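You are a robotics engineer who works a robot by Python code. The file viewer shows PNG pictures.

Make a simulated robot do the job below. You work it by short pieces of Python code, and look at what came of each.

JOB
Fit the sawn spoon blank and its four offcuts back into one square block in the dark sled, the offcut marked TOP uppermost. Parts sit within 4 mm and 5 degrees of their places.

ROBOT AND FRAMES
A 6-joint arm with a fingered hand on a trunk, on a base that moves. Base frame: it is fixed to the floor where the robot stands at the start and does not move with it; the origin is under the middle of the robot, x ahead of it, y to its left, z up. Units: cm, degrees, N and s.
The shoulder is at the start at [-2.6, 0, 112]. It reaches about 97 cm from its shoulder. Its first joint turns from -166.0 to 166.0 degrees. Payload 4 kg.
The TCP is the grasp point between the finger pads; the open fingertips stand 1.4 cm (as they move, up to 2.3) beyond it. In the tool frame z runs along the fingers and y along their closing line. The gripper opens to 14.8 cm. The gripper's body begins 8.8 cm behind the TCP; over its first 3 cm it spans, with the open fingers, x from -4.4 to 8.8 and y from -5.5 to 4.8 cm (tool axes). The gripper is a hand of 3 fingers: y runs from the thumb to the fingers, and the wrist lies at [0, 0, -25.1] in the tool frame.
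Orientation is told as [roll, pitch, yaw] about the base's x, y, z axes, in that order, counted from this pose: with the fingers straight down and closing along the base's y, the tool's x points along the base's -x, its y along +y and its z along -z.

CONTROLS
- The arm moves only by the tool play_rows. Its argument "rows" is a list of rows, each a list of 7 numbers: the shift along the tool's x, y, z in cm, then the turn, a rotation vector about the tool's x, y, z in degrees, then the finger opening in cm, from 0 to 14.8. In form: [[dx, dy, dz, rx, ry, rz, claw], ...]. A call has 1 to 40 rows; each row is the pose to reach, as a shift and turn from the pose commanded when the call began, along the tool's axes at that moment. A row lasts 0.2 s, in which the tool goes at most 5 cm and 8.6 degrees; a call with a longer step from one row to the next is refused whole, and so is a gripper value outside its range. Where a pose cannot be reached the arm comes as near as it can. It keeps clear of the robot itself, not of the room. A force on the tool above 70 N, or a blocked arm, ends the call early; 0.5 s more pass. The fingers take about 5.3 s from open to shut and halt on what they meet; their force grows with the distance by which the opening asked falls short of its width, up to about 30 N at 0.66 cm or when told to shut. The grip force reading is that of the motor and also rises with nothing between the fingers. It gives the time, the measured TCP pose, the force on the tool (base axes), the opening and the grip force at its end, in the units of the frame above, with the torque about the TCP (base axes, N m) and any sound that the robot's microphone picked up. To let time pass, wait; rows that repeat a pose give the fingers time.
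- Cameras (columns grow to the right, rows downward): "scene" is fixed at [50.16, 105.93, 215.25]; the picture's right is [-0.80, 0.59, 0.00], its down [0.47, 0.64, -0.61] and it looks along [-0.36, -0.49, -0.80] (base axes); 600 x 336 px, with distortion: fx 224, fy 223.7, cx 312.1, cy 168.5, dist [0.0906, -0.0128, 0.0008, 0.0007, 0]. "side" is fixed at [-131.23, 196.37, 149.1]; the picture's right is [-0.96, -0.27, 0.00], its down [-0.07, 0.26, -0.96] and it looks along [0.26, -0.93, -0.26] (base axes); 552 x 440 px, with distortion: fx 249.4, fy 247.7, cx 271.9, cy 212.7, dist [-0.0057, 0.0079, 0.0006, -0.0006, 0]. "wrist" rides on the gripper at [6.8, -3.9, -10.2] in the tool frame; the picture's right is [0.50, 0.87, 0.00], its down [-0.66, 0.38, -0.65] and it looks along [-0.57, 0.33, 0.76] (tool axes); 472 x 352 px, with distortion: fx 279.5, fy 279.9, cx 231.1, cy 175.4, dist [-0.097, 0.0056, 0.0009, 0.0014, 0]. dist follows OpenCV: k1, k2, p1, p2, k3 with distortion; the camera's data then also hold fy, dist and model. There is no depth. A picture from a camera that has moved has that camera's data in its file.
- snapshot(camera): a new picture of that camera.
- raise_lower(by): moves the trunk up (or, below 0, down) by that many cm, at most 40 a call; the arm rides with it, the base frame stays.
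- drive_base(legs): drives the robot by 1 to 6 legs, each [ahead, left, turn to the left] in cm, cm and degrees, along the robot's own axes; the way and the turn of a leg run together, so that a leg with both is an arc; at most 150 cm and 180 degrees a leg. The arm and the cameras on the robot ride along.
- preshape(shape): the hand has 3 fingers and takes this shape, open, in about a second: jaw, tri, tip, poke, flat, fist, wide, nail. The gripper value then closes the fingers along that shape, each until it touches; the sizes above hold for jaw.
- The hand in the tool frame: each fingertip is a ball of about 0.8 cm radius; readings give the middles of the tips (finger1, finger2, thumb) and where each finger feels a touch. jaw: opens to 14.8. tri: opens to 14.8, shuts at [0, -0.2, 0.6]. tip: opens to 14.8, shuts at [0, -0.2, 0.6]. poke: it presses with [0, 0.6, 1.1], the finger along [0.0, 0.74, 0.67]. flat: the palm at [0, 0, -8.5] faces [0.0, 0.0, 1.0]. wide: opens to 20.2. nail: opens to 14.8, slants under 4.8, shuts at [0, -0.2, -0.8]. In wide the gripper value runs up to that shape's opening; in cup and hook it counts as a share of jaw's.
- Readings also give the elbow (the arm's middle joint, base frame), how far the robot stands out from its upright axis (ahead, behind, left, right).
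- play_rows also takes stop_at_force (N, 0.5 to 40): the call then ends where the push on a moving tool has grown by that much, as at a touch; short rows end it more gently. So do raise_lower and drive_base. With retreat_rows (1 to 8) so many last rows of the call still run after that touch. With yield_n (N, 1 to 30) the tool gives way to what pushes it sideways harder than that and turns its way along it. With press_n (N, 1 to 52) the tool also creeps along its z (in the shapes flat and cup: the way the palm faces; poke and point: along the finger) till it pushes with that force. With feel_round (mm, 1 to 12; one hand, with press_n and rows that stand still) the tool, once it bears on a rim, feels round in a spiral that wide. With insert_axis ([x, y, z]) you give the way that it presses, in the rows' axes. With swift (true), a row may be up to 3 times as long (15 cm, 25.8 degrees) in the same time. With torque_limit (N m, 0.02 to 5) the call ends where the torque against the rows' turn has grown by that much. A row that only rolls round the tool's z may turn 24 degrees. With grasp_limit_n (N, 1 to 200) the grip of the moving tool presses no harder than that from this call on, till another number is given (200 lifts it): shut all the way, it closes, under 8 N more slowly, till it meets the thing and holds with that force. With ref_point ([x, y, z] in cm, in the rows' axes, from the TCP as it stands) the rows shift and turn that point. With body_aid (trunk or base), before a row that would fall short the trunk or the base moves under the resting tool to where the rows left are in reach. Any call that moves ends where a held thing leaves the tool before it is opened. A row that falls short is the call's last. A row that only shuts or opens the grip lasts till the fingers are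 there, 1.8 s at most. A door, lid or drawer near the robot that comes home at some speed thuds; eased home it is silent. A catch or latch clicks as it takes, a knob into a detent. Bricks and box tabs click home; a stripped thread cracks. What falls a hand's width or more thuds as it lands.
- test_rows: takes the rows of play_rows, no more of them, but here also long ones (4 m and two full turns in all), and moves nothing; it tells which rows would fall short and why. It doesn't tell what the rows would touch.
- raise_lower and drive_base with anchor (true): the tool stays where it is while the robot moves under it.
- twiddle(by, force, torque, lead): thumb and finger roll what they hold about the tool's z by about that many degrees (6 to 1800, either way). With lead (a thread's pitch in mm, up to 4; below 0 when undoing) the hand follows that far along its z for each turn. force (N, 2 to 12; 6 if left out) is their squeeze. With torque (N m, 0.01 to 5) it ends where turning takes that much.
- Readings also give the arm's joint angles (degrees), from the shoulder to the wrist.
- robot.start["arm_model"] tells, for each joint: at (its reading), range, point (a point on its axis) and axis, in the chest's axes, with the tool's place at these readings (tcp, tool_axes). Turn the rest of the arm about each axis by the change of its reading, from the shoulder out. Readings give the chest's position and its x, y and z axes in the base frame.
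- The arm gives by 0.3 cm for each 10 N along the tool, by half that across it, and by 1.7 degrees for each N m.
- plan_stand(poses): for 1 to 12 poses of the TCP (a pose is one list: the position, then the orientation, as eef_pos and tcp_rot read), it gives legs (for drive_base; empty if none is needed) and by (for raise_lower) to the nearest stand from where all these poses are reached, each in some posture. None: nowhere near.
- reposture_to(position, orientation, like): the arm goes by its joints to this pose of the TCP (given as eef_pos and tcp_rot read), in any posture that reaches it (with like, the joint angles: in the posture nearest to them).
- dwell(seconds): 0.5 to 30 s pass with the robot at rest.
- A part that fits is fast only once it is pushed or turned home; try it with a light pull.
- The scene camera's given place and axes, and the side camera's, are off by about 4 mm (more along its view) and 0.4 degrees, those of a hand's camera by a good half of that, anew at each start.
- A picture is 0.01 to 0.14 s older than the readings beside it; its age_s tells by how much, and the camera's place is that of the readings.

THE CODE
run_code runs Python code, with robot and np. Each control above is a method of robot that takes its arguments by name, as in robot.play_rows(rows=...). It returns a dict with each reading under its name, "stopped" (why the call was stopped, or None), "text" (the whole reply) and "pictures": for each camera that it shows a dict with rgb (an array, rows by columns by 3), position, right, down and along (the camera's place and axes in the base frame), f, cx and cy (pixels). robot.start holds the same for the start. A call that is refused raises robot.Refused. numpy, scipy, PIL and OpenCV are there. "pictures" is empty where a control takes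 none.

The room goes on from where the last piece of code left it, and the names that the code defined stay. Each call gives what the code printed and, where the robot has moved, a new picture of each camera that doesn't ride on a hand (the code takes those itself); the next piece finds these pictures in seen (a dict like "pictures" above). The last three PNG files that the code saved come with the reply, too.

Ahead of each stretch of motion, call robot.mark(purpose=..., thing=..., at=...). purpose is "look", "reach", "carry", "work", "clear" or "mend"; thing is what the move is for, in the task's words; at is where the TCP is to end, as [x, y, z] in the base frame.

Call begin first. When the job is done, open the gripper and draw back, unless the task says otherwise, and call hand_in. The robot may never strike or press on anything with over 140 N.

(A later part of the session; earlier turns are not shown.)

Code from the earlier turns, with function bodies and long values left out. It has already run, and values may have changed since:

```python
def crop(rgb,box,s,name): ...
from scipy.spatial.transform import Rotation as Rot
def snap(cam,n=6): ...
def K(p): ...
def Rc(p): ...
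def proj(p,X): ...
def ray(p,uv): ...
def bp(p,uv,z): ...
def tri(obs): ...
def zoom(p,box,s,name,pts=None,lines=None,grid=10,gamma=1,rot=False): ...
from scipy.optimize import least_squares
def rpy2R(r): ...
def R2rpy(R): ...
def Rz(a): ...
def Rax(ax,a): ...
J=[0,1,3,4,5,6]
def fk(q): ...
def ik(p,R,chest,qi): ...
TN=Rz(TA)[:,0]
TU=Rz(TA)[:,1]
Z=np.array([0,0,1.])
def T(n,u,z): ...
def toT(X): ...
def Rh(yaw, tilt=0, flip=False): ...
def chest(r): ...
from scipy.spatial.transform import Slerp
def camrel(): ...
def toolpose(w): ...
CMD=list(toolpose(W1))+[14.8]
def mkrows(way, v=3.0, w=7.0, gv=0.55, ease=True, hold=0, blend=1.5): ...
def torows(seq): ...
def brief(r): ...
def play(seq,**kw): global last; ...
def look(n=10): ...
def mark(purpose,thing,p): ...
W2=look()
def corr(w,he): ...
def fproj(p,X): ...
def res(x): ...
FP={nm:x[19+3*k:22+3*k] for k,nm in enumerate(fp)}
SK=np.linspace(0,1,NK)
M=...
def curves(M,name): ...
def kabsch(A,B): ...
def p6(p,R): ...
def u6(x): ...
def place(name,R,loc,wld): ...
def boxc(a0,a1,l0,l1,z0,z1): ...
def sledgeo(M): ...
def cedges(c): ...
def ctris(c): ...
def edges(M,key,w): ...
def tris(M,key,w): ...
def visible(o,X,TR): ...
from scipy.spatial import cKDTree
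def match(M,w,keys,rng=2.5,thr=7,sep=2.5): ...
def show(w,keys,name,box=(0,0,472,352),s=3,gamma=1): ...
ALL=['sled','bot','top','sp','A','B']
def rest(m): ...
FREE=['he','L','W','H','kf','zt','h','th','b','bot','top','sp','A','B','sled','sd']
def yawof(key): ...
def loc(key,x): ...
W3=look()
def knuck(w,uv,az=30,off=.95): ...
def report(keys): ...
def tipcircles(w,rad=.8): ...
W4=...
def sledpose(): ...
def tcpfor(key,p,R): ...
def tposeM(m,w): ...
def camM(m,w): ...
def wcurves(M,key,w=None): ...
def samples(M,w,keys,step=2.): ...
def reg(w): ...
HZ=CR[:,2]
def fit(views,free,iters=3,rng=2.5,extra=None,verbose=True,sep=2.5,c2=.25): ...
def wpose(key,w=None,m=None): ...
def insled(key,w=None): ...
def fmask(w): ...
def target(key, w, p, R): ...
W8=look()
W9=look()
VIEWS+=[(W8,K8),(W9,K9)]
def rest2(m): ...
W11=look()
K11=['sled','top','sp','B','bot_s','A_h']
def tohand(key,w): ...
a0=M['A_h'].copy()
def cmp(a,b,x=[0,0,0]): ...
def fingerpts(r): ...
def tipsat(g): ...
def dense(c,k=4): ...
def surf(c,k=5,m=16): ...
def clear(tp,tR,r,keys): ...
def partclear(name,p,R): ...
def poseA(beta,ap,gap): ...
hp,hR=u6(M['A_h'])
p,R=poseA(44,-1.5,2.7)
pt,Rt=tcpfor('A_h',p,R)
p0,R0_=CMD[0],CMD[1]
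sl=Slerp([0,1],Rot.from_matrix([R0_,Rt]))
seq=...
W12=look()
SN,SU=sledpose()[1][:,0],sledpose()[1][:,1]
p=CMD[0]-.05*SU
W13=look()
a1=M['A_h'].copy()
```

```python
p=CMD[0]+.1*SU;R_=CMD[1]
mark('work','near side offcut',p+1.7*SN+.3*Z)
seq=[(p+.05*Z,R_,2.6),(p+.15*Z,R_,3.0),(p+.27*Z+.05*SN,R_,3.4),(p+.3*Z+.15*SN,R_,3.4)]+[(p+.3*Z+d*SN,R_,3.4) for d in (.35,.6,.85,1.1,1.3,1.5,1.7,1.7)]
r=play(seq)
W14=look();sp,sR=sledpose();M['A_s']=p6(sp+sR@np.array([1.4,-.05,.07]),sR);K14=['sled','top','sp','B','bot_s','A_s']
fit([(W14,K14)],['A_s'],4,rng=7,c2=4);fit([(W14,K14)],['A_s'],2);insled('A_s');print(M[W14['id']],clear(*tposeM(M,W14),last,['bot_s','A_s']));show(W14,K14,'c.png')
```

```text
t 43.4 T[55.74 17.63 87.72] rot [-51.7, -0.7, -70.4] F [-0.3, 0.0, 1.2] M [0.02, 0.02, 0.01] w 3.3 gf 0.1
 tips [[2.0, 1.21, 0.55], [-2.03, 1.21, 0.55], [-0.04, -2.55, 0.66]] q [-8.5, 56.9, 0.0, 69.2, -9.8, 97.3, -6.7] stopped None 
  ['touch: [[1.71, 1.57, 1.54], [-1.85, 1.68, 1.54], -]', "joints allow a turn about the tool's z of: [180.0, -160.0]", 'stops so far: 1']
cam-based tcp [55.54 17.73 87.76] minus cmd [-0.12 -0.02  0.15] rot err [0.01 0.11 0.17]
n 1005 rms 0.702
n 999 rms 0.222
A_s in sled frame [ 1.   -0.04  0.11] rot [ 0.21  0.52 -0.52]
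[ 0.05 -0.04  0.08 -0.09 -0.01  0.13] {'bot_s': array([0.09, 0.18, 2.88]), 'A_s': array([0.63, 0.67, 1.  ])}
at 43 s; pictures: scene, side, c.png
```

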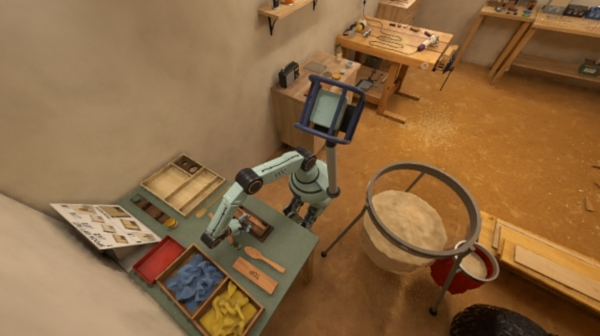

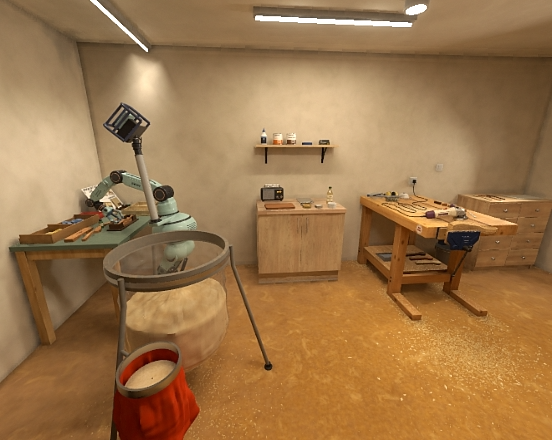

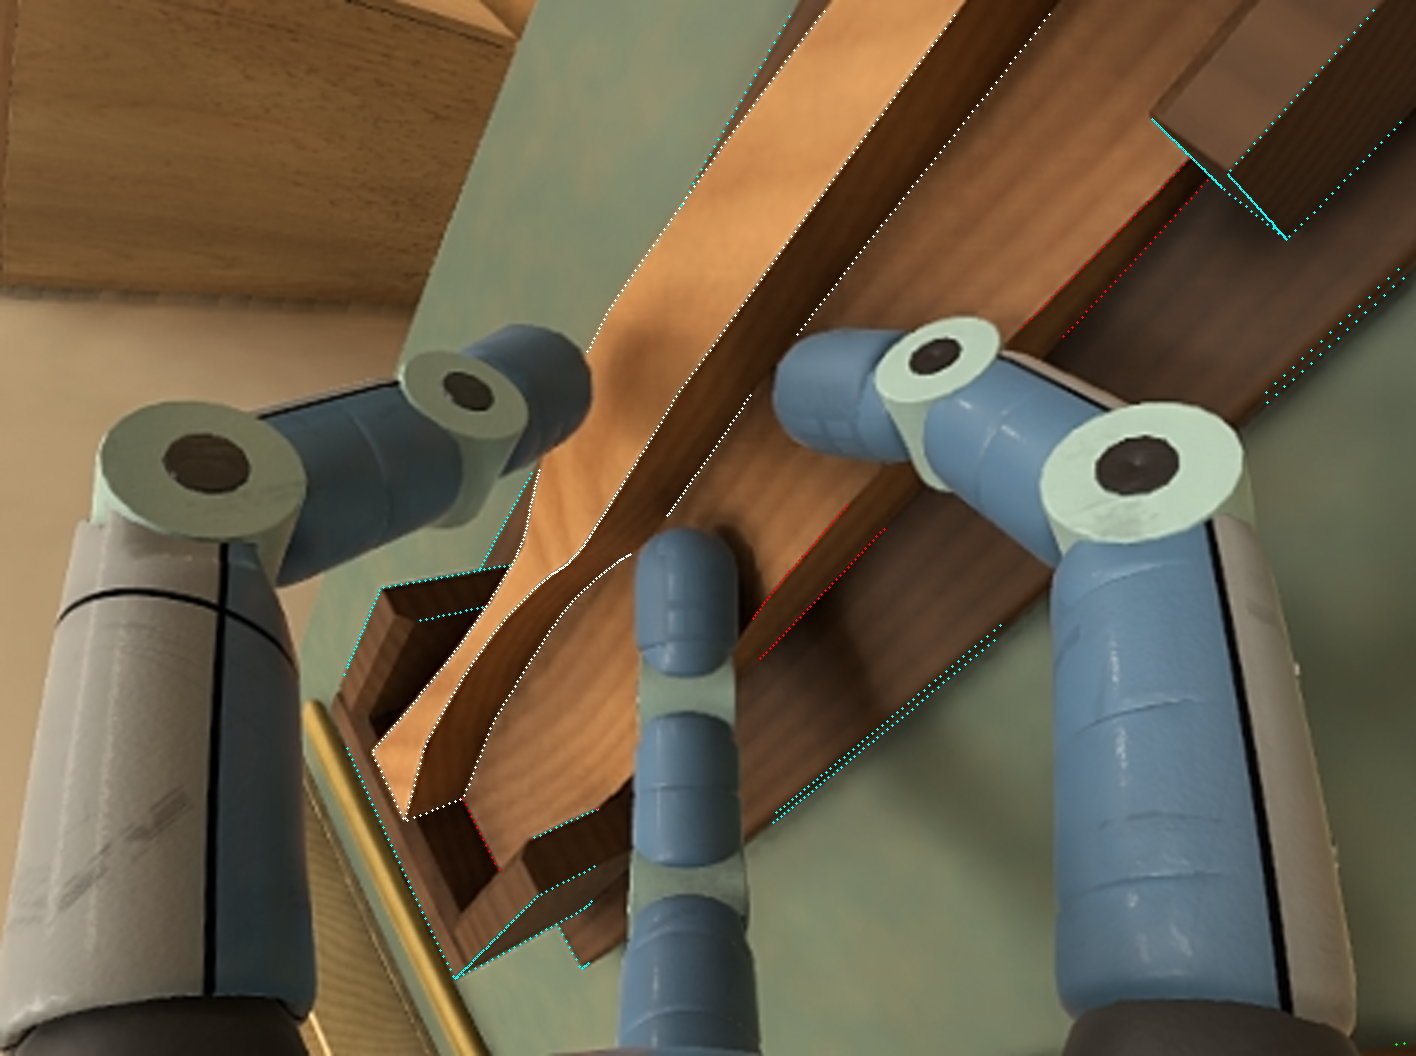

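```python
p=CMD[0]+.2*Z;R_=CMD[1]
mark('work','near side offcut',p-1.9*SN)
seq=[(p-d*SN,R_,3.4) for d in (.15,.45,.75,1.0,1.25,1.5,1.7,1.82,1.9)]
r=play(seq,stop_at_force=3)
W15=look();M['A_s'][:3]-=1.05*SN
fit([(W15,K14)],['A_s'],4,rng=6,c2=4);fit([(W15,K14)],['A_s'],2);insled('A_s');print(M[W15['id']],clear(*tposeM(M,W15),last,['bot_s','A_s']));show(W15,K14,'c.png')
```

```text
t 45.4 T[53.92 17.62 87.88] rot [-51.5, -0.7, -70.5] F [3.6, 0.9, 1.7] M [0.0, -0.08, -0.01] w 3.32 gf 0.0
 tips [[2.1, 1.26, 0.56], [-2.12, 1.3, 0.66], [-0.04, -2.55, 0.66]] q [-8.2, 54.3, 0.0, 74.7, -10.0, 94.3, -6.3] stopped None 
  ['touch: [[2.33, 0.93, 1.56], [-2.27, 0.72, 1.51], -]', "joints allow a turn about the tool's z of: [170.0, -160.0]", 'stops so far: 1']
cam-based tcp [53.89 17.8  87.94] minus cmd [0.13 0.02 0.12] rot err [-0.11  0.06  0.3 ]
n 852 rms 0.804
n 920 rms 0.266
A_s in sled frame [-0.08  0.    0.07] rot [ 0.04  0.61 -0.11]
[ 0.01 -0.11  0.04 -0.14  0.04 -0.02] {'bot_s': array([0.19, 0.2 , 3.02]), 'A_s': array([0.05, 0.02, 1.17])}
at 45 s; pictures: scene, side, c.png
```

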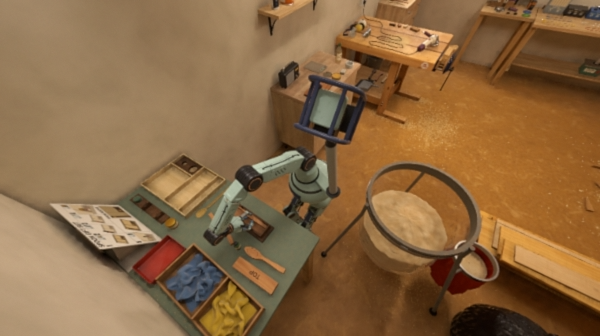

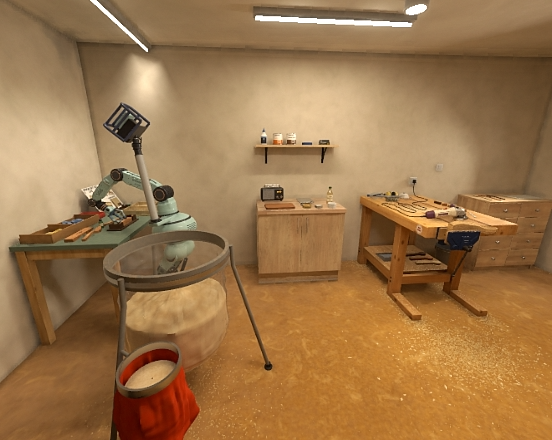

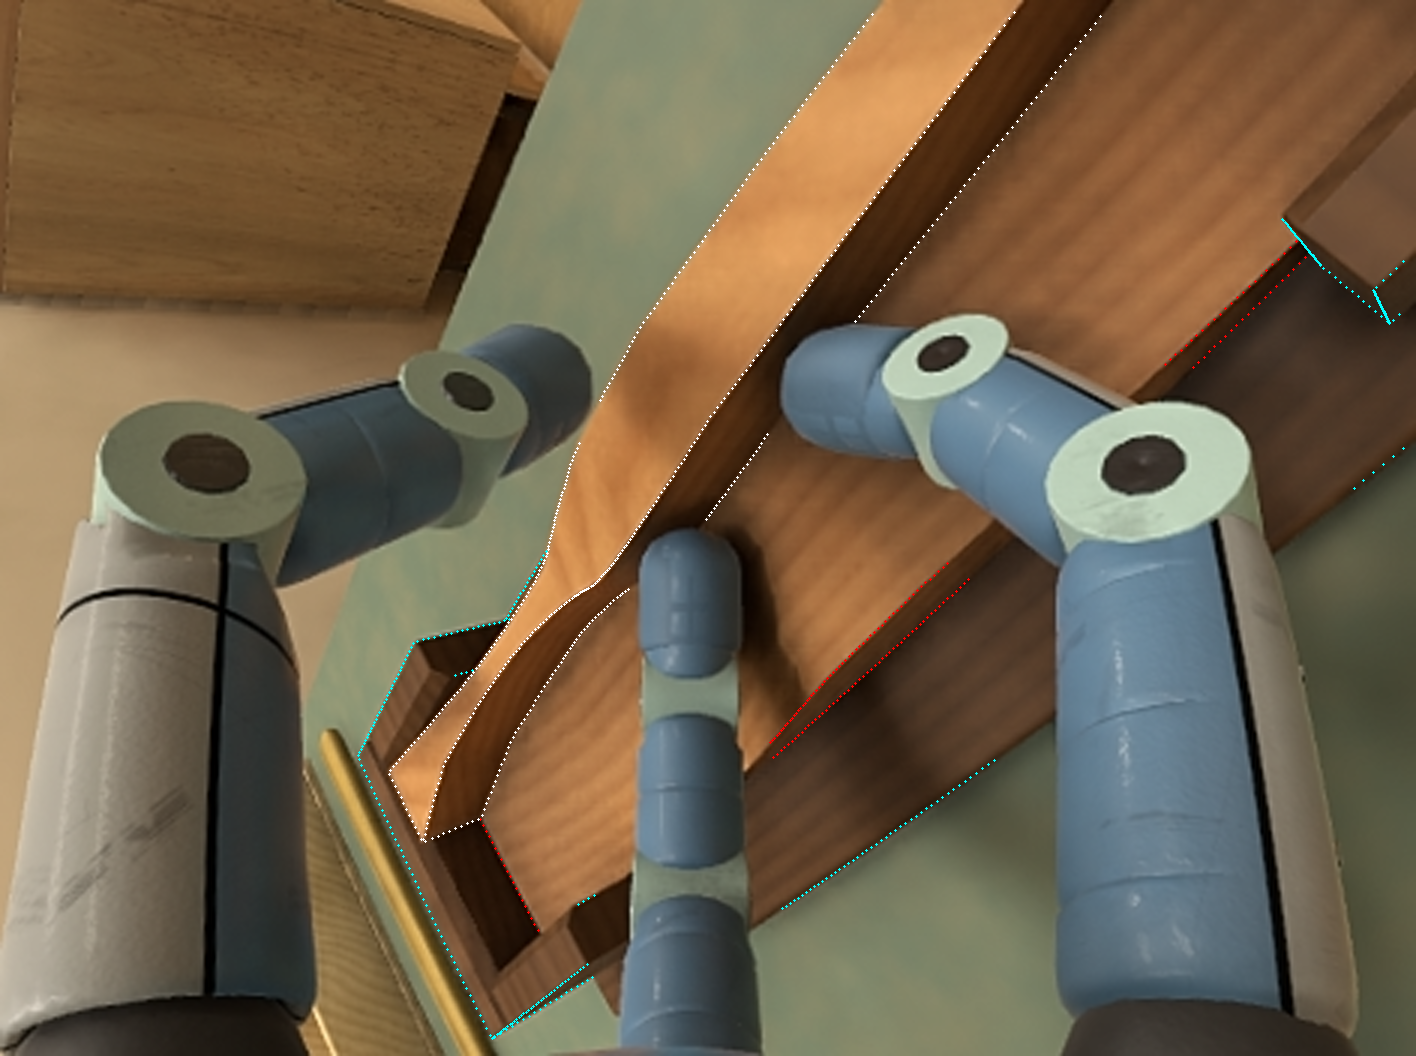

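```python
import inspect
M['A_14']=M['A_s'].copy();M['A_14'][:3]+=1.08*SN
K14b=['sled','top','sp','B','bot_s','A_14'];fit([(W14,K14b)],['A_14'],3,rng=4,c2=2)
VIEWS+=[(W14,K14b),(W15,K14)]
HZ_=HZ.copy();Mold={k:v.copy() for k,v in M.items()}
HZ=HZ_*.05   # weak prior on mount height now that tilted views exist
def extra3(m): return rest2(m)
src=None
def fit(views,free,iters=3,rng=2.5,extra=None,verbose=True,sep=2.5,c2=.25):
    free=list(free)+[reg(w) for w,_ in views]
    for it in range(iters):
        MS=[(w,match(M,w,keys,rng,sep=sep)) for w,keys in views];x0=np.concatenate([M[k] for k in free]);idx=np.cumsum([0]+[len(M[k]) for k in free])
        def unp(x):
            m=dict(M)
            for k,a,b in zip(free,idx[:-1],idx[1:]): m[k]=x[a:b]
            return m
        def res(x):
            m=unp(x);out=[];cache={}
            for w,S in MS:
                C=camM(m,w);out.append(m[w['id']]*[10,10,10,6,6,6])
                for s in S:
                    if not len(s['ei']): continue
                    if s['k'].endswith('_h') or s['k'] not in cache: cache[s['k']]=edges(m,s['k'],w)
                    E=cache[s['k']];X=E[s['ei'],0]+s['f'][:,None]*(E[s['ei'],1]-E[s['ei'],0]);r=((fproj(C,X)-s['m'])*s['n']).sum(1)
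                    out.append(np.sign(r)*np.sqrt(c2*np.log1p(r*r/c2)))
            out+=[(x-x0)*.3,m['he']*4]
            for k,wt in(('h',3),('b',2),('th',10)):
                if k in free: out.append(np.diff(m[k],2)*wt)
            if extra: out.append(extra(m))
            return np.concatenate(out)
        s=least_squares(res,x0,max_nfev=8);M.update(unp(s.x))
    if verbose: print('n',len(s.fun),'rms',round(s.fun.std(),3))
    return s
for w,_ in VIEWS: w.pop('mask',None)
fit(VIEWS,FREE+['bot_h','bot_s','A_s','A_14'],2,extra=rest2)
for k in FREE[:9]+FREE[-2:]+[w['id'] for w,_ in VIEWS]: print(k,M[k])
report(['top','sp','B']);insled('bot_s');insled('A_s')
gB=loc('B',[M['W'][0]/2-.66,1.27,3.13-.58])+.6*Z;yB=yawof('B')+180;RB=Rh(yB,0,True);print(toT(gB),yB)
print(ik(gB,RB,chest(last),[0,50,70,0,60,160]))
p0=CMD[0];y0=M['sled'][2]
way=[(p0+.7*SN+.3*Z,CMD[1],3.4,.5),(p0+1.8*SN+3*Z,Rh(y0,45),3.4,1.5)]
for f in (.25,.5,.75):
    way.append((p0+1.8*SN+(gB+8.5*Z-p0-1.8*SN)*f+np.array([0,0,4.5*(1-f)]),Rax(SU,45*max(0,1-f*1.6))@Rh(y0+(yB-180-y0)*f),3.4+1.6*f))
way+=[(gB+3.5*Z,RB,5.0)]
seq=mkrows(way,w=8.2,hold=1);print(len(seq),robot.test_rows(rows=torows(seq+[(gB,RB,5)]))['text'])
q=np.array(last['joint angles'])[J]
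for p,R,g in seq[::2]:
    q,e=ik(p,R,chest(last),q);c=clear(p,R,tipsat(g),['sled','A_s']);print(toT(p),q,c['sled'].min().round(1),c['A_s'].min().round(1))
```

```text
n 1000 rms 0.375
n 9148 rms 0.239
he [ 0.12 -0.06  0.04  0.08 -0.19 -0.22]
L [26.06]
W [5.81]
H [5.42]
kf [0.08]
zt [82.13]
h [2.31 1.91 1.52 1.3  1.09 0.99 1.   1.   0.99 1.14 1.46 1.76 2.07 2.24 2.26 2.3  2.17 2.04 1.9  1.71 1.5  1.3  1.19 1.05 0.98 1.   1.01]
th [1.81 1.97 2.09 2.13 2.12 2.06 1.97 1.92 1.92 1.92 1.91 1.89 1.84 1.82 1.82 1.82 1.82 1.81 1.82 1.85 1.88 1.91 1.92 1.93 1.93 1.93 1.92]
b [0.66 1.22 1.76 1.94 2.14 2.22 2.22 2.13 1.96 1.68 1.25 0.97 0.8  0.71 0.73 0.73 0.78 0.83 0.88 0.94 1.01 1.07 1.11 1.14 1.15 1.17 1.18]
sled [54.24 16.57 19.44]
sd [ 1.26  5.54  5.49 16.03  4.19 14.31  3.03 13.21  8.53]
v1 [-0.07 -0.02 -0.08  0.04  0.1   0.03]
v2 [ 0.01  0.05  0.02  0.07  0.04 -0.02]
v3 [ 0.02  0.07 -0.08 -0.   -0.08  0.06]
v4 [-0.01  0.04  0.1   0.01 -0.03 -0.06]
v5 [-0.08 -0.   -0.02 -0.06  0.02 -0.  ]
v0 [ 0.11  0.05  0.07  0.03 -0.11 -0.02]
v7 [-0.   -0.08 -0.    0.09 -0.07  0.07]
v8 [-0.04 -0.   -0.09 -0.03  0.15 -0.08]
v12 [ 0.05 -0.02  0.05 -0.05  0.01  0.11]
v13 [ 0.01 -0.09  0.02 -0.07  0.07 -0.03]
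top [74.84 40.71 79.21] yaw 22.94 rest [-0.03 -0.2   0.  ]
sp [66.39 39.87 81.13] yaw 26.01 rest [ 0.1  -0.29 -0.  ]
B [64.15  6.41 81.31] yaw -170.32 rest [ -0.23 -89.87   0.23]
bot_s in sled frame [-0.1  -0.07  0.08] rot [-0.   -0.03 -0.03]
A_s in sled frame [-0.1  -0.02  0.07] rot [ 0.06  0.61 -0.1 ]
[66.41  4.67 84.15] 9.6796109061128
(array([  5.58,  44.84,  83.7 ,   1.11,  43.58, 164.16]), np.float64(1.6129398985619262e-12))
31 would fall short: row 28, 29, 30, 31, 32 (row 28: joint 5 at its end (1 is at the shoulder); short by 0.9 cm and 253.0 degrees; another posture of the arm reaches the last pose; with body_aid the robot looks for a place from which the rows are in reach)
fingertips at the last pose, as now bent (base frame): [[59.7, 25.4, 83.6], [59.0, 29.6, 83.6], [63.1, 28.2, 83.6]]
[53.94 17.78 87.89] [-8.21 54.34 74.72 -9.68 94.21 -6.23] 1.9 0.1
[54.72 17.77 88.88] [-8.28 53.17 74.2  -9.43 94.42 -6.56] 2.5 0.9
[55.74 17.44 90.78] [-7.63 48.05 77.39 -8.33 90.01 -4.3 ] 4.2 2.7
[56.62 16.47 91.44] [-6.05 44.9  79.49 -7.05 85.4   9.18] 5.3 4.1
[57.48 15.43 91.94] [-4.94 41.72 82.17 -6.77 79.96 23.08] 5.3 4.7
[58.35 14.39 92.35] [-4.23 38.77 85.   -7.29 74.25 37.49] 5.1 5.2
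[59.21 13.35 92.43] [-2.22 36.65 87.13 -4.99 68.84 49.8 ] 4.8 5.9
[60.07 12.31 92.45] [-0.73 34.4  89.98 -3.63 62.47 62.8 ] 4.5 7.0
[60.94 11.26 92.48] [ 0.14 32.23 93.15 -3.58 55.55 76.94] 4.3 7.7
[61.84 10.18 92.51] [ 1.67 32.14 92.91 -1.53 53.13 89.95] 4.1 8.2
[62.74  9.09 92.54] [  2.92  32.03  92.84   0.02  50.43 103.53] 4.1 8.8
[63.65  7.99 92.38] [  3.79  32.07  93.03   0.71  47.15 118.01] 4.2 9.5
[64.57  6.89 90.99] [  4.43  34.89  90.3    0.83  46.92 133.35] 4.0 9.8
[65.49  5.78 89.32] [  5.04  38.09  87.22   0.95  46.81 148.75] 4.6 10.2
[66.22  4.9  88.  ] [  5.5   40.67  84.58   1.04  46.87 161.67] 4.7 9.8
[66.41  4.67 87.65] [  5.62  41.35  83.86   1.06  46.91 164.2 ] 4.7 9.8
at 45 s; pictures: scene, side
```

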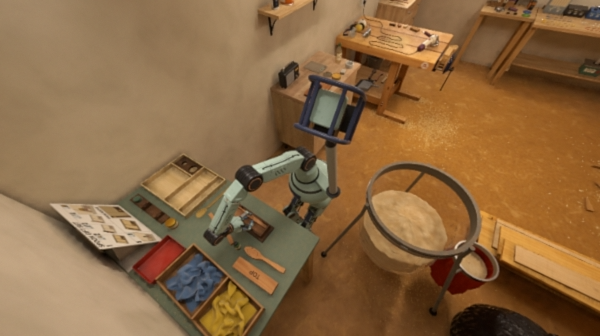

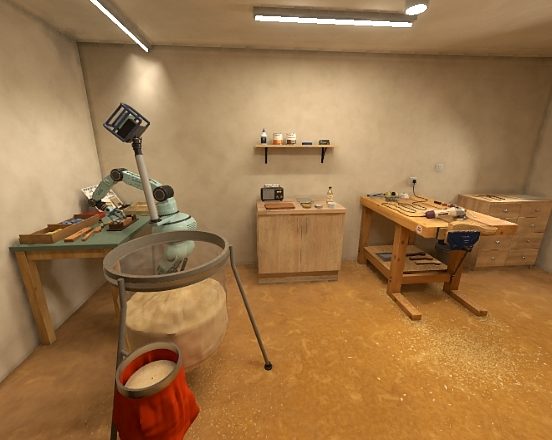

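```python
def torows(seq):
    p0,R_=CMD[0],CMD[1];prev=np.zeros(3);rows=[]
    for p,R,g in seq:
        v=np.degrees(Rot.from_matrix(R_.T@R).as_rotvec());n=np.linalg.norm(v)
        if n>1:
            v2=v*(n-360)/n
            if np.linalg.norm(v2-prev)<np.linalg.norm(v-prev): v=v2
        prev=v;rows.append([float(x) for x in np.r_[R_.T@(p-p0),v,np.clip(g,0,14.8)]])
    return rows
def maxstep(seq):
    a=np.vstack([np.zeros(7),torows(seq)]);d=np.diff(a,axis=0);return np.linalg.norm(d[:,:3],axis=1).max(),np.linalg.norm(d[:,3:6],axis=1).max()
SN,SU=sledpose()[1][:,0],sledpose()[1][:,1]
def graspB():
    RB=Rh(yawof('B')+180,7,True);c=loc('B',[M['W'][0]/2-.78,1.27,3.13]);return c-RB@np.array([0,-.58,.6]),RB
gB,RB=graspB()
way[-1]=(gB-3.5*RB[:,2],RB,5.0)
seq=mkrows(way,w=7.8,hold=1);tx=robot.test_rows(rows=torows(seq+[(gB,RB,5)]))['text'];print(len(seq),maxstep(seq),tx)
if tx.startswith('every'):
    mark('reach','far side offcut',gB)
    r=play(seq);W16=look();fit([(W16,K14)],[],3,rng=5,c2=2);fit([(W16,K14)],[],2);print(M[W16['id']]);show(W16,K14,'c.png')
```

```text
32 (np.float64(1.201129384923692), np.float64(8.834416785233776)) every row is in reach
fingertips at the last pose, as now bent (base frame): [[59.7, 25.4, 83.7], [59.0, 29.6, 83.7], [63.1, 28.2, 83.2]]
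t 52.0 T[66.85  4.61 87.64] rot [7.1, 0.0, 99.9] F [0.0, 0.4, 0.3] M [0.02, 0.0, 0.0] w 4.69 gf 0.0
 tips [[2.84, 1.58, 0.6], [-2.77, 1.59, 0.66], [-0.01, -3.32, 0.6]] q [4.7, 46.5, 0.0, 73.6, -1.3, 59.0, 166.3] stopped None 
  ["joints allow a turn about the tool's z of: [0.0, -330.0]", 'stops so far: 1']
cam-based tcp [66.99  4.67 87.54] minus cmd [ 0.08  0.1  -0.03] rot err [0.01 0.02 0.26]
n 1260 rms 0.583
n 1260 rms 0.327
[-0.01  0.05  0.08  0.15 -0.17  0.05]
at 52 s; pictures: scene, side, c.png
```

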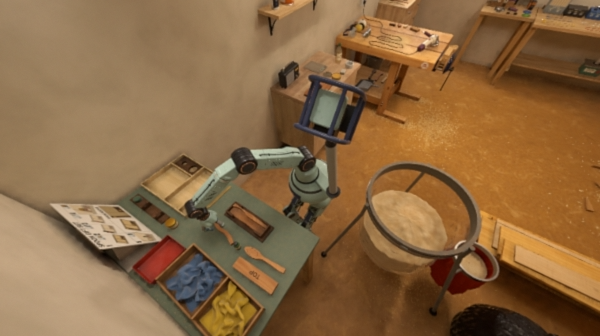

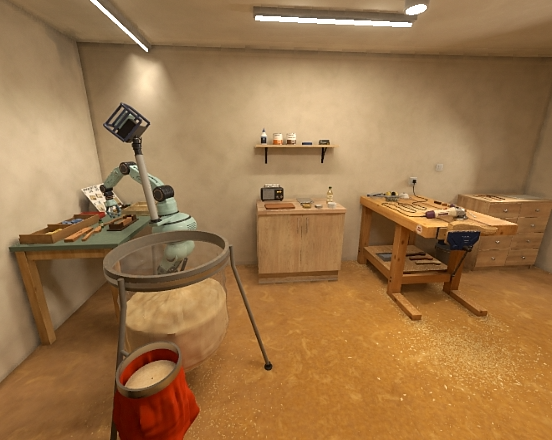

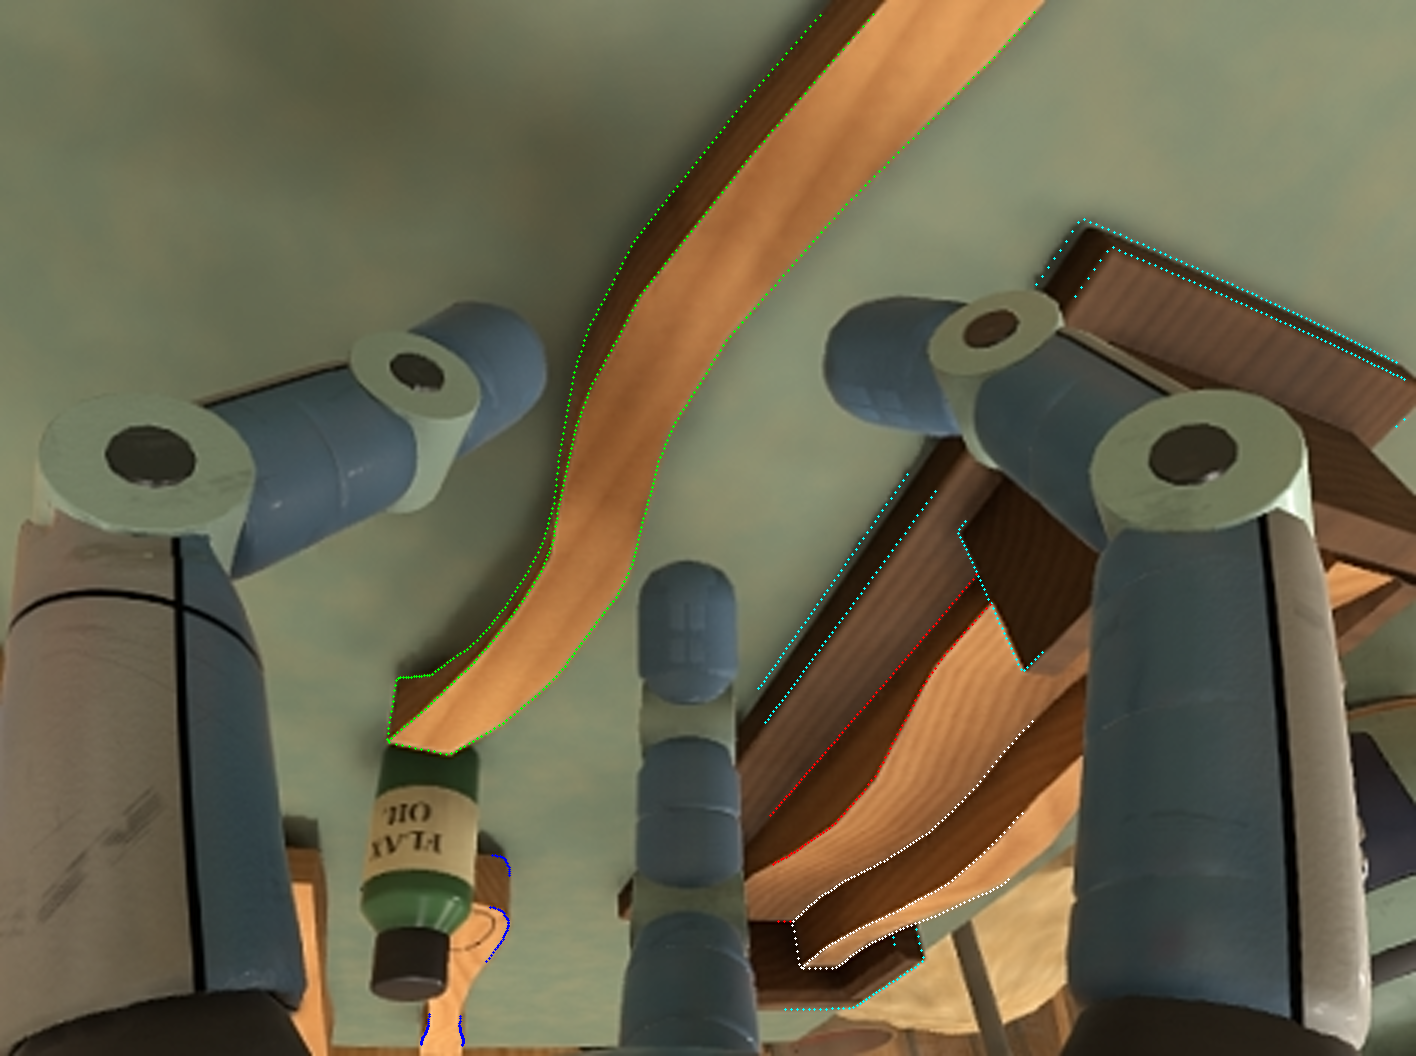

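```python
VIEWS.append((W16,K14));fit([(W16,K14),(W3,ALL),(W2,ALL),(W4,ALL)],['B'],2);report(['B'])
gB,RB=graspB();gB=gB-M[W16['id']][:3]-.05*SU
RB=Rz(-.15)@RB
r=play(mkrows([(gB,RB,5.0)],v=1.0))
r=play([(CMD[0],CMD[1],0.8)]*2,grasp_limit_n=8)
W17=look();K17=['sled','top','sp','A_s','bot_s','B_h']
tohand('B',W17);b0=M['B_h'].copy();fit([(W17,K17)],['B_h'],4,rng=6,c2=3);fit([(W17,K17)],['B_h'],2)
cmp(b0,M['B_h'],[2.1,1.27,3.13]);hp,hR=u6(M['B_h']);print('tips in part',(np.array(last['fingertips'])-hp)@hR);show(W17,K17,'c.png')
```

```text
n 3457 rms 0.248
B [64.18  6.37 81.27] yaw -170.26 rest [ -0.27 -89.85   0.27]
t 53.5 T[66.56  4.45 83.98] rot [7.1, 0.0, 100.0] F [-1.0, 0.6, 0.2] M [0.02, 0.0, 0.02] w 4.69 gf 0.0
 tips [[2.84, 1.58, 0.6], [-2.77, 1.59, 0.66], [-0.01, -3.32, 0.6]] q [4.9, 49.3, 0.0, 74.7, -1.4, 55.0, 166.1] stopped None 
  ["joints allow a turn about the tool's z of: [0.0, -330.0]", 'stops so far: 1']
t 54.8 T[66.56  4.46 83.97] rot [7.1, 0.0, 100.0] F [-0.1, -0.2, -0.3] M [-0.02, 0.0, 0.0] w 2.26 gf 7.6
 tips [[0.86, 0.8, 0.29], [-0.98, 0.93, 0.25], [-0.07, -2.08, 0.63]] q [4.9, 49.3, 0.0, 74.7, -1.4, 54.9, 166.1] stopped None 
  ['mean force: [0.12, 0.01, 0.26]', 'touch: [[0.97, 0.21, 0.33], [-1.03, 0.28, 0.38], [0.04, -1.49, 0.67]]', "joints allow a turn about the tool's z of: [0.0, -330.0]", 'stops so far: 1']
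cam-based tcp [66.52  4.56 83.91] minus cmd [ 0.07  0.04 -0.09] rot err [ 0.03 -0.01  0.48]
n 1029 rms 0.584
n 1032 rms 0.343
shift [ 0.2  0.  -0.2] rot [-11.45   0.49  -1.69]
tips in part [[1.99 1.94 1.77]
 [2.03 0.1  1.69]
 [1.87 1.08 4.69]]
at 55 s; pictures: scene, side, c.png
```

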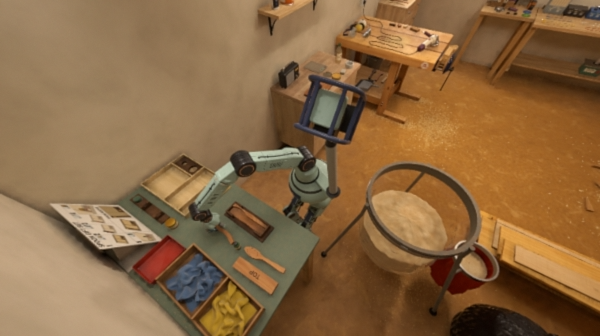

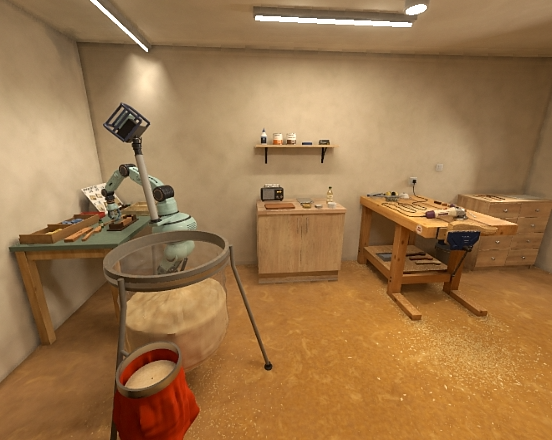

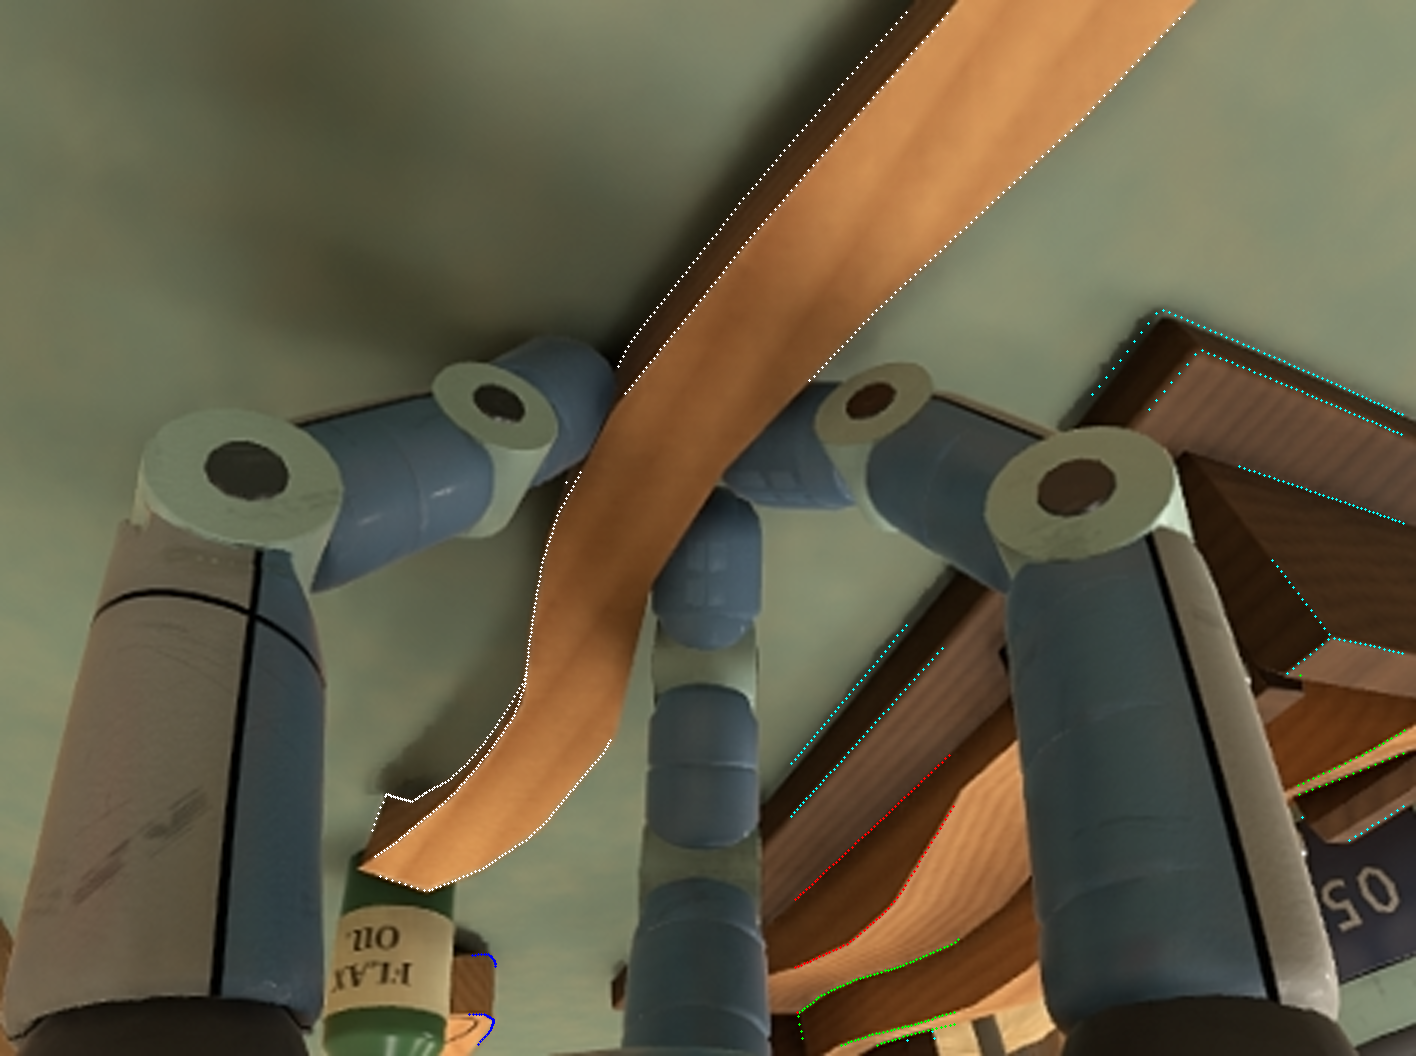

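```python
def poseB(beta,ap,gap,dy=0):
    sp,sR=sledpose();R=sR@Rz(dy)@Rax([0,1,0],-beta);return sp+sR@np.array([ap,1.27+.02,2.3+.07+gap])-R@np.array([.81,1.27,2.3]),R
tA=cKDTree(surf(wcurves(M,'A_s'),20,40))
def toA(name,p,R): return round(tA.query(surf(curves(M,name),8,12)@R.T+p)[0].min(),2)
def bottle_in_tool(p,R):
    th=np.linspace(0,2*np.pi,24);X=np.concatenate([FP['bottle']*[1,1,0]+np.c_[r_*np.cos(th),r_*np.sin(th),0*th+z_] for r_,z_ in((1.05,89.4),(1.7,87.2))]);X=(X-p)@R
    d=np.maximum(np.abs(X-[0,0,-18])-[4.6,4.9,9.3],0);return round(np.linalg.norm(d,axis=1).min(),2)
for beta,ap,gap in((38,.5,.6),(42,.52,.5),(45,.55,.45),(50,.62,.35)):
    p,R=poseB(beta,ap,gap);pt,Rt=tcpfor('B_h',p,R);print(beta,toT(pt),R2rpy(Rt),partclear('B',p,R),'toA',toA('B',p,R),clear(pt,Rt,last,['bot_s','A_s','sled']),'bottle',bottle_in_tool(pt,Rt),ik(pt,Rt,chest(last),[0,50,80,0,80,0])[0])
```

```text
38 [55.8  17.66 87.52] [-56.3   -1.16 -71.3 ] {'floor': np.float64(0.58), 'at': np.float64(-13.0), 'a_bowl': array([-0.68,  2.91]), 'a_handle': array([0.26, 2.96]), 'l': array([-13.01,  13.05])} toA 0.23 {'bot_s': array([0.11, 0.11, 2.36]), 'A_s': array([1.83, 1.91, 0.74]), 'sled': array([3.27, 5.09, 7.34])} bottle 0.34 [ -8.55  61.04  63.58  -9.94 103.36  -6.  ]
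42 [55.74 17.66 87.49] [-52.3   -1.11 -71.38] {'floor': np.float64(0.47), 'at': np.float64(-13.0), 'a_bowl': array([-0.76,  2.91]), 'a_handle': array([0.21, 2.96]), 'l': array([-13.01,  13.05])} toA 0.08 {'bot_s': array([0.09, 0.11, 2.21]), 'A_s': array([1.83, 1.9 , 0.53]), 'sled': array([3.23, 5.07, 7.25])} bottle 1.09 [-8.4  57.85 68.02 -9.5  98.13 -5.81]
45 [55.71 17.66 87.49] [-49.3   -1.07 -71.43] {'floor': np.float64(0.42), 'at': np.float64(-13.0), 'a_bowl': array([-0.79,  2.91]), 'a_handle': array([0.2 , 2.96]), 'l': array([-13.01,  13.05])} toA 0.05 {'bot_s': array([0.11, 0.13, 2.12]), 'A_s': array([1.83, 1.91, 0.4 ]), 'sled': array([3.22, 5.06, 7.2 ])} bottle 1.64 [-8.26 55.51 71.25 -9.2  94.26 -5.73]
50 [55.66 17.66 87.46] [-44.3   -0.99 -71.52] {'floor': np.float64(0.32), 'at': np.float64(-13.0), 'a_bowl': array([-0.83,  2.92]), 'a_handle': array([0.19, 2.98]), 'l': array([-13.01,  13.05])} toA 0.03 {'bot_s': array([0.11, 0.14, 1.93]), 'A_s': array([1.86, 1.94, 0.17]), 'sled': array([3.23, 5.07, 7.13])} bottle 2.52 [-8.02 51.77 76.46 -8.73 87.81 -5.68]
at 55 s; pictures: none, as the robot has not moved
```

```python
p,R=poseB(41,.52,2.8);pt,Rt=tcpfor('B_h',p,R)
p0,R0_=CMD[0],CMD[1];yS=yB-180;y0=M['sled'][2]
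way=[(p0+1.5*Z-.1*TU,R0_,.8,1.0),(p0+7.2*Z-1*TN,Rh(yS+22,-3),.8,2.2),(T(62.5,7.5,93.5),Rh(yS+70),.8),(T(59,12,94),Rax(SU,8)@Rh(yS+120),.8),(T(56.5,16,93),Rax(SU,30)@Rh(yS+165),.8),(pt+1.2*Z,Rax(SU,-4)@Rt,.8),(pt,Rt,.8,1)]
seq=mkrows(way,w=7.5,hold=1);tx=robot.test_rows(rows=torows(seq))['text'];print(len(seq),maxstep(seq),tx)
hp,hR=u6(M['B_h']);Xh=dense(curves(M,'B'))@hR.T+hp
th=np.linspace(0,2*np.pi,24);BOTP=np.concatenate([FP['bottle']*[1,1,0]+np.c_[r_*np.cos(th),r_*np.sin(th),0*th+z_] for r_,z_ in[(1.05,89.4),(1.05,88.5)]+[(1.7,z) for z in np.arange(82.2,87.5,.5)]])
OBS=cKDTree(np.concatenate([surf(b,30,12) for b in sledgeo(M)[0][1:]]+[BOTP]))
cl=np.array([OBS.query(Xh@R.T+p)[0].min() for p,R,g in seq]);cb=np.array([bottle_in_tool(p,R) for p,R,g in seq]);print(cl,cb)
if tx.startswith('every') and cl[:-6].min()>1.2 and cb.min()>1.5:
    mark('carry','far side offcut',pt-2.3*Z)
    r=play(seq)
    W18=look();a1=M['B_h'].copy();fit([(W18,K17)],['B_h'],3,rng=6,c2=3);fit([(W18,K17)],['B_h'],2);cmp(a1,M['B_h'],[2.1,1.27,3.13]);print(M[W18['id']])
    print(partclear('B',*wpose('B_h',W18)));insled('B_h',W18);show(W18,K17,'c.png')
```

```text
33 (np.float64(1.7804329987106395), np.float64(9.541037731189585)) every row is in reach
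fingertips at the last pose, as now bent (base frame): [[46.0, 37.0, 89.0], [46.6, 35.3, 89.0], [44.4, 35.5, 91.2]]
[2.55 2.58 2.63 2.89 4.23 5.34 4.98 4.65 4.48 4.48 4.57 4.66 4.76 4.81 4.92 5.07 5.29 5.58 5.47 3.55 2.23 1.92 2.23 3.51 3.08 2.31 1.66 1.17 1.33
 1.31 0.79 0.54 0.54] [13.28 13.55 14.06 14.58 14.92 15.07 14.96 14.88 15.04 15.4  15.94 16.44 16.43 16.01 15.36 14.84 14.52 14.39 14.41 14.4  14.08 13.44 12.44 11.15
  9.86  8.61  7.3   6.03  4.89  3.91  3.15  2.65  2.65]
t 61.6 T[55.74 17.49 89.84] rot [-53.3, -1.3, -71.0] F [-0.4, -0.2, -0.7] M [0.02, -0.02, -0.01] w 2.21 gf 7.7
 tips [[0.87, 0.81, 0.24], [-0.91, 0.9, 0.3], [-0.07, -2.08, 0.63]] q [-8.5, 56.1, 0.0, 67.8, -9.9, 101.0, -6.3] stopped None 
  ['touch: [[0.91, 0.18, 0.37], [-0.92, 0.32, 0.38], [-0.07, -1.58, 0.53]]', "joints allow a turn about the tool's z of: [170.0, -160.0]", 'stops so far: 1']
cam-based tcp [55.85 17.66 89.84] minus cmd [ 0.08 -0.    0.07] rot err [ 0.03 -0.07  0.42]
n 931 rms 0.594
n 926 rms 0.278
shift [-0.15  0.09  0.17] rot [-3.75 -0.01 -0.13]
[-0.06 -0.06  0.02 -0.12  0.05 -0.01]
{'floor': np.float64(2.63), 'at': np.float64(-13.2), 'a_bowl': array([-0.66,  3.01]), 'a_handle': array([0.14, 2.85]), 'l': array([-13.22,  12.87])}
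B_h in sled frame [ 1.59 -0.17  2.85] rot [  0.2  -44.73   0.55]
at 62 s; pictures: scene, side, c.png
```

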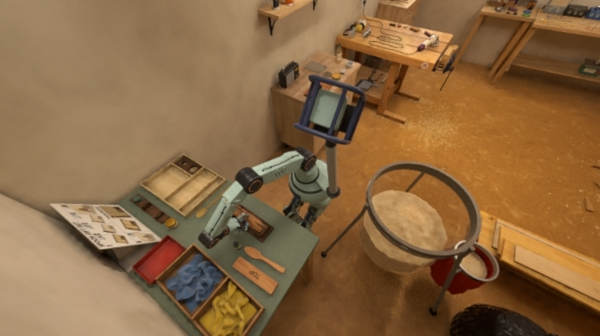

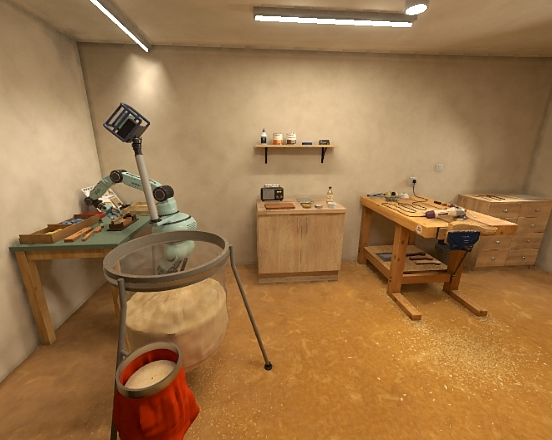

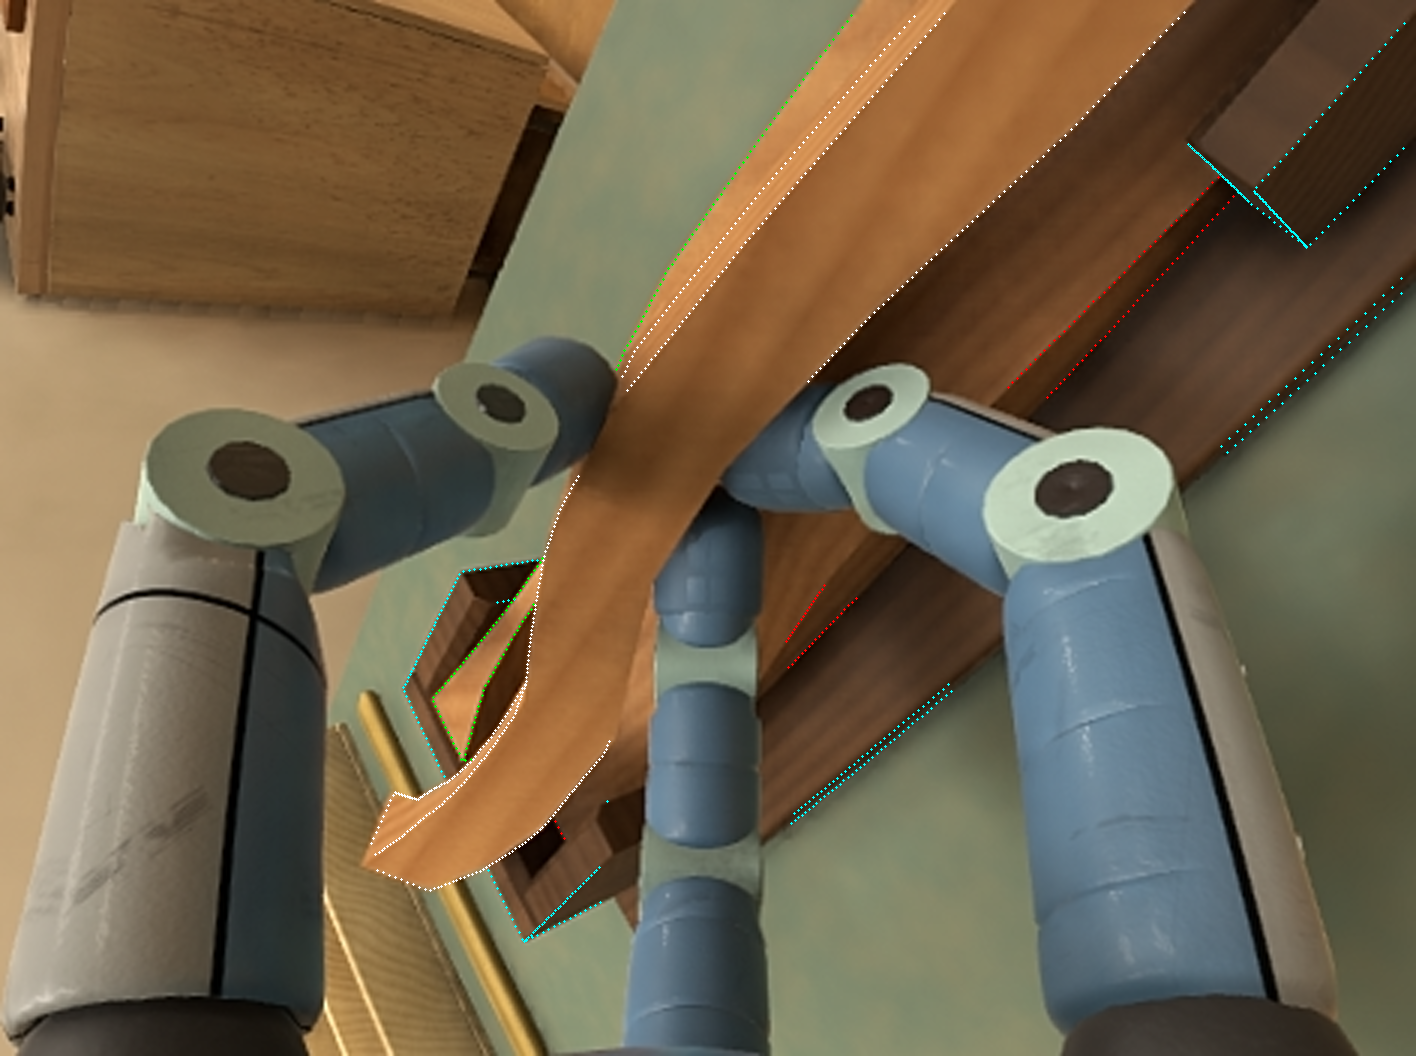

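```python
c=clear(*tposeM(M,W18),last,['bot_s']);print(c)
d=c['bot_s'][:2].min()-.08
p=CMD[0]+.17*SU+.02*SN;R_=Rz(-.5)@CMD[1]
r=play(mkrows([(p-.3*Z,R_,.8,.3),(p-(d-.5)*Z,R_,.8,.4),(p-d*Z,R_,.8,.17)],ease=False,blend=0),stop_at_force=3)
W19=look();a1=M['B_h'].copy();fit([(W19,K17)],['B_h'],3,rng=6,c2=3);fit([(W19,K17)],['B_h'],2);cmp(a1,M['B_h'],[2.1,1.27,3.13]);print(M[W19['id']])
print(partclear('B',*wpose('B_h',W19)),clear(*tposeM(M,W19),last,['bot_s','A_s']),toA('B',*wpose('B_h',W19)),bottle_in_tool(*tposeM(M,W19)));insled('B_h',W19);show(W19,K17,'c.png')
```

```text
{'bot_s': array([2.48, 2.47, 4.61])}
t 63.5 T[55.79 17.69 88.19] rot [-53.1, -1.1, -71.4] F [0.7, -1.0, 0.7] M [0.06, 0.01, 0.03] w 2.24 gf 8.4
 tips [[0.87, 0.81, 0.24], [-0.8, 1.0, 0.32], [-0.07, -2.08, 0.63]] q [-8.5, 58.0, 0.0, 67.1, -9.5, 99.9, -5.8] stopped stopped in row 7: the force on the tool changed by as much as was asked; the commanded pose now lies on the row's line, as far along as the tool got 
  ['touch: [[0.81, 0.25, 0.37], [-0.89, 0.42, 0.5], [0.12, -1.56, 0.6]]', "joints allow a turn about the tool's z of: [170.0, -160.0]", 'stops so far: 1', "stopped in row 7: the force on the tool changed by as much as was asked; the commanded pose now lies on the row's line, as far along as the tool got"]
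cam-based tcp [55.88 17.84 87.99] minus cmd [0. 0. 0.] rot err [0. 0. 0.]
n 1043 rms 0.887
n 988 rms 0.369
shift [ 0.28  0.01 -0.01] rot [-3.77 -0.73 -1.47]
[-0.1  -0.06  0.21 -0.03 -0.01 -0.03]
{'floor': np.float64(0.91), 'at': np.float64(-12.7), 'a_bowl': array([-0.35,  3.25]), 'a_handle': array([0.02, 2.75]), 'l': array([-12.75,  13.41])} {'bot_s': array([0.83, 0.7 , 2.94]), 'A_s': array([1.88, 1.9 , 1.22])} 0.37 1.4
B_h in sled frame [1.88 0.38 1.22] rot [  1.35 -48.59   1.26]
at 63 s; pictures: scene, side, c.png
```

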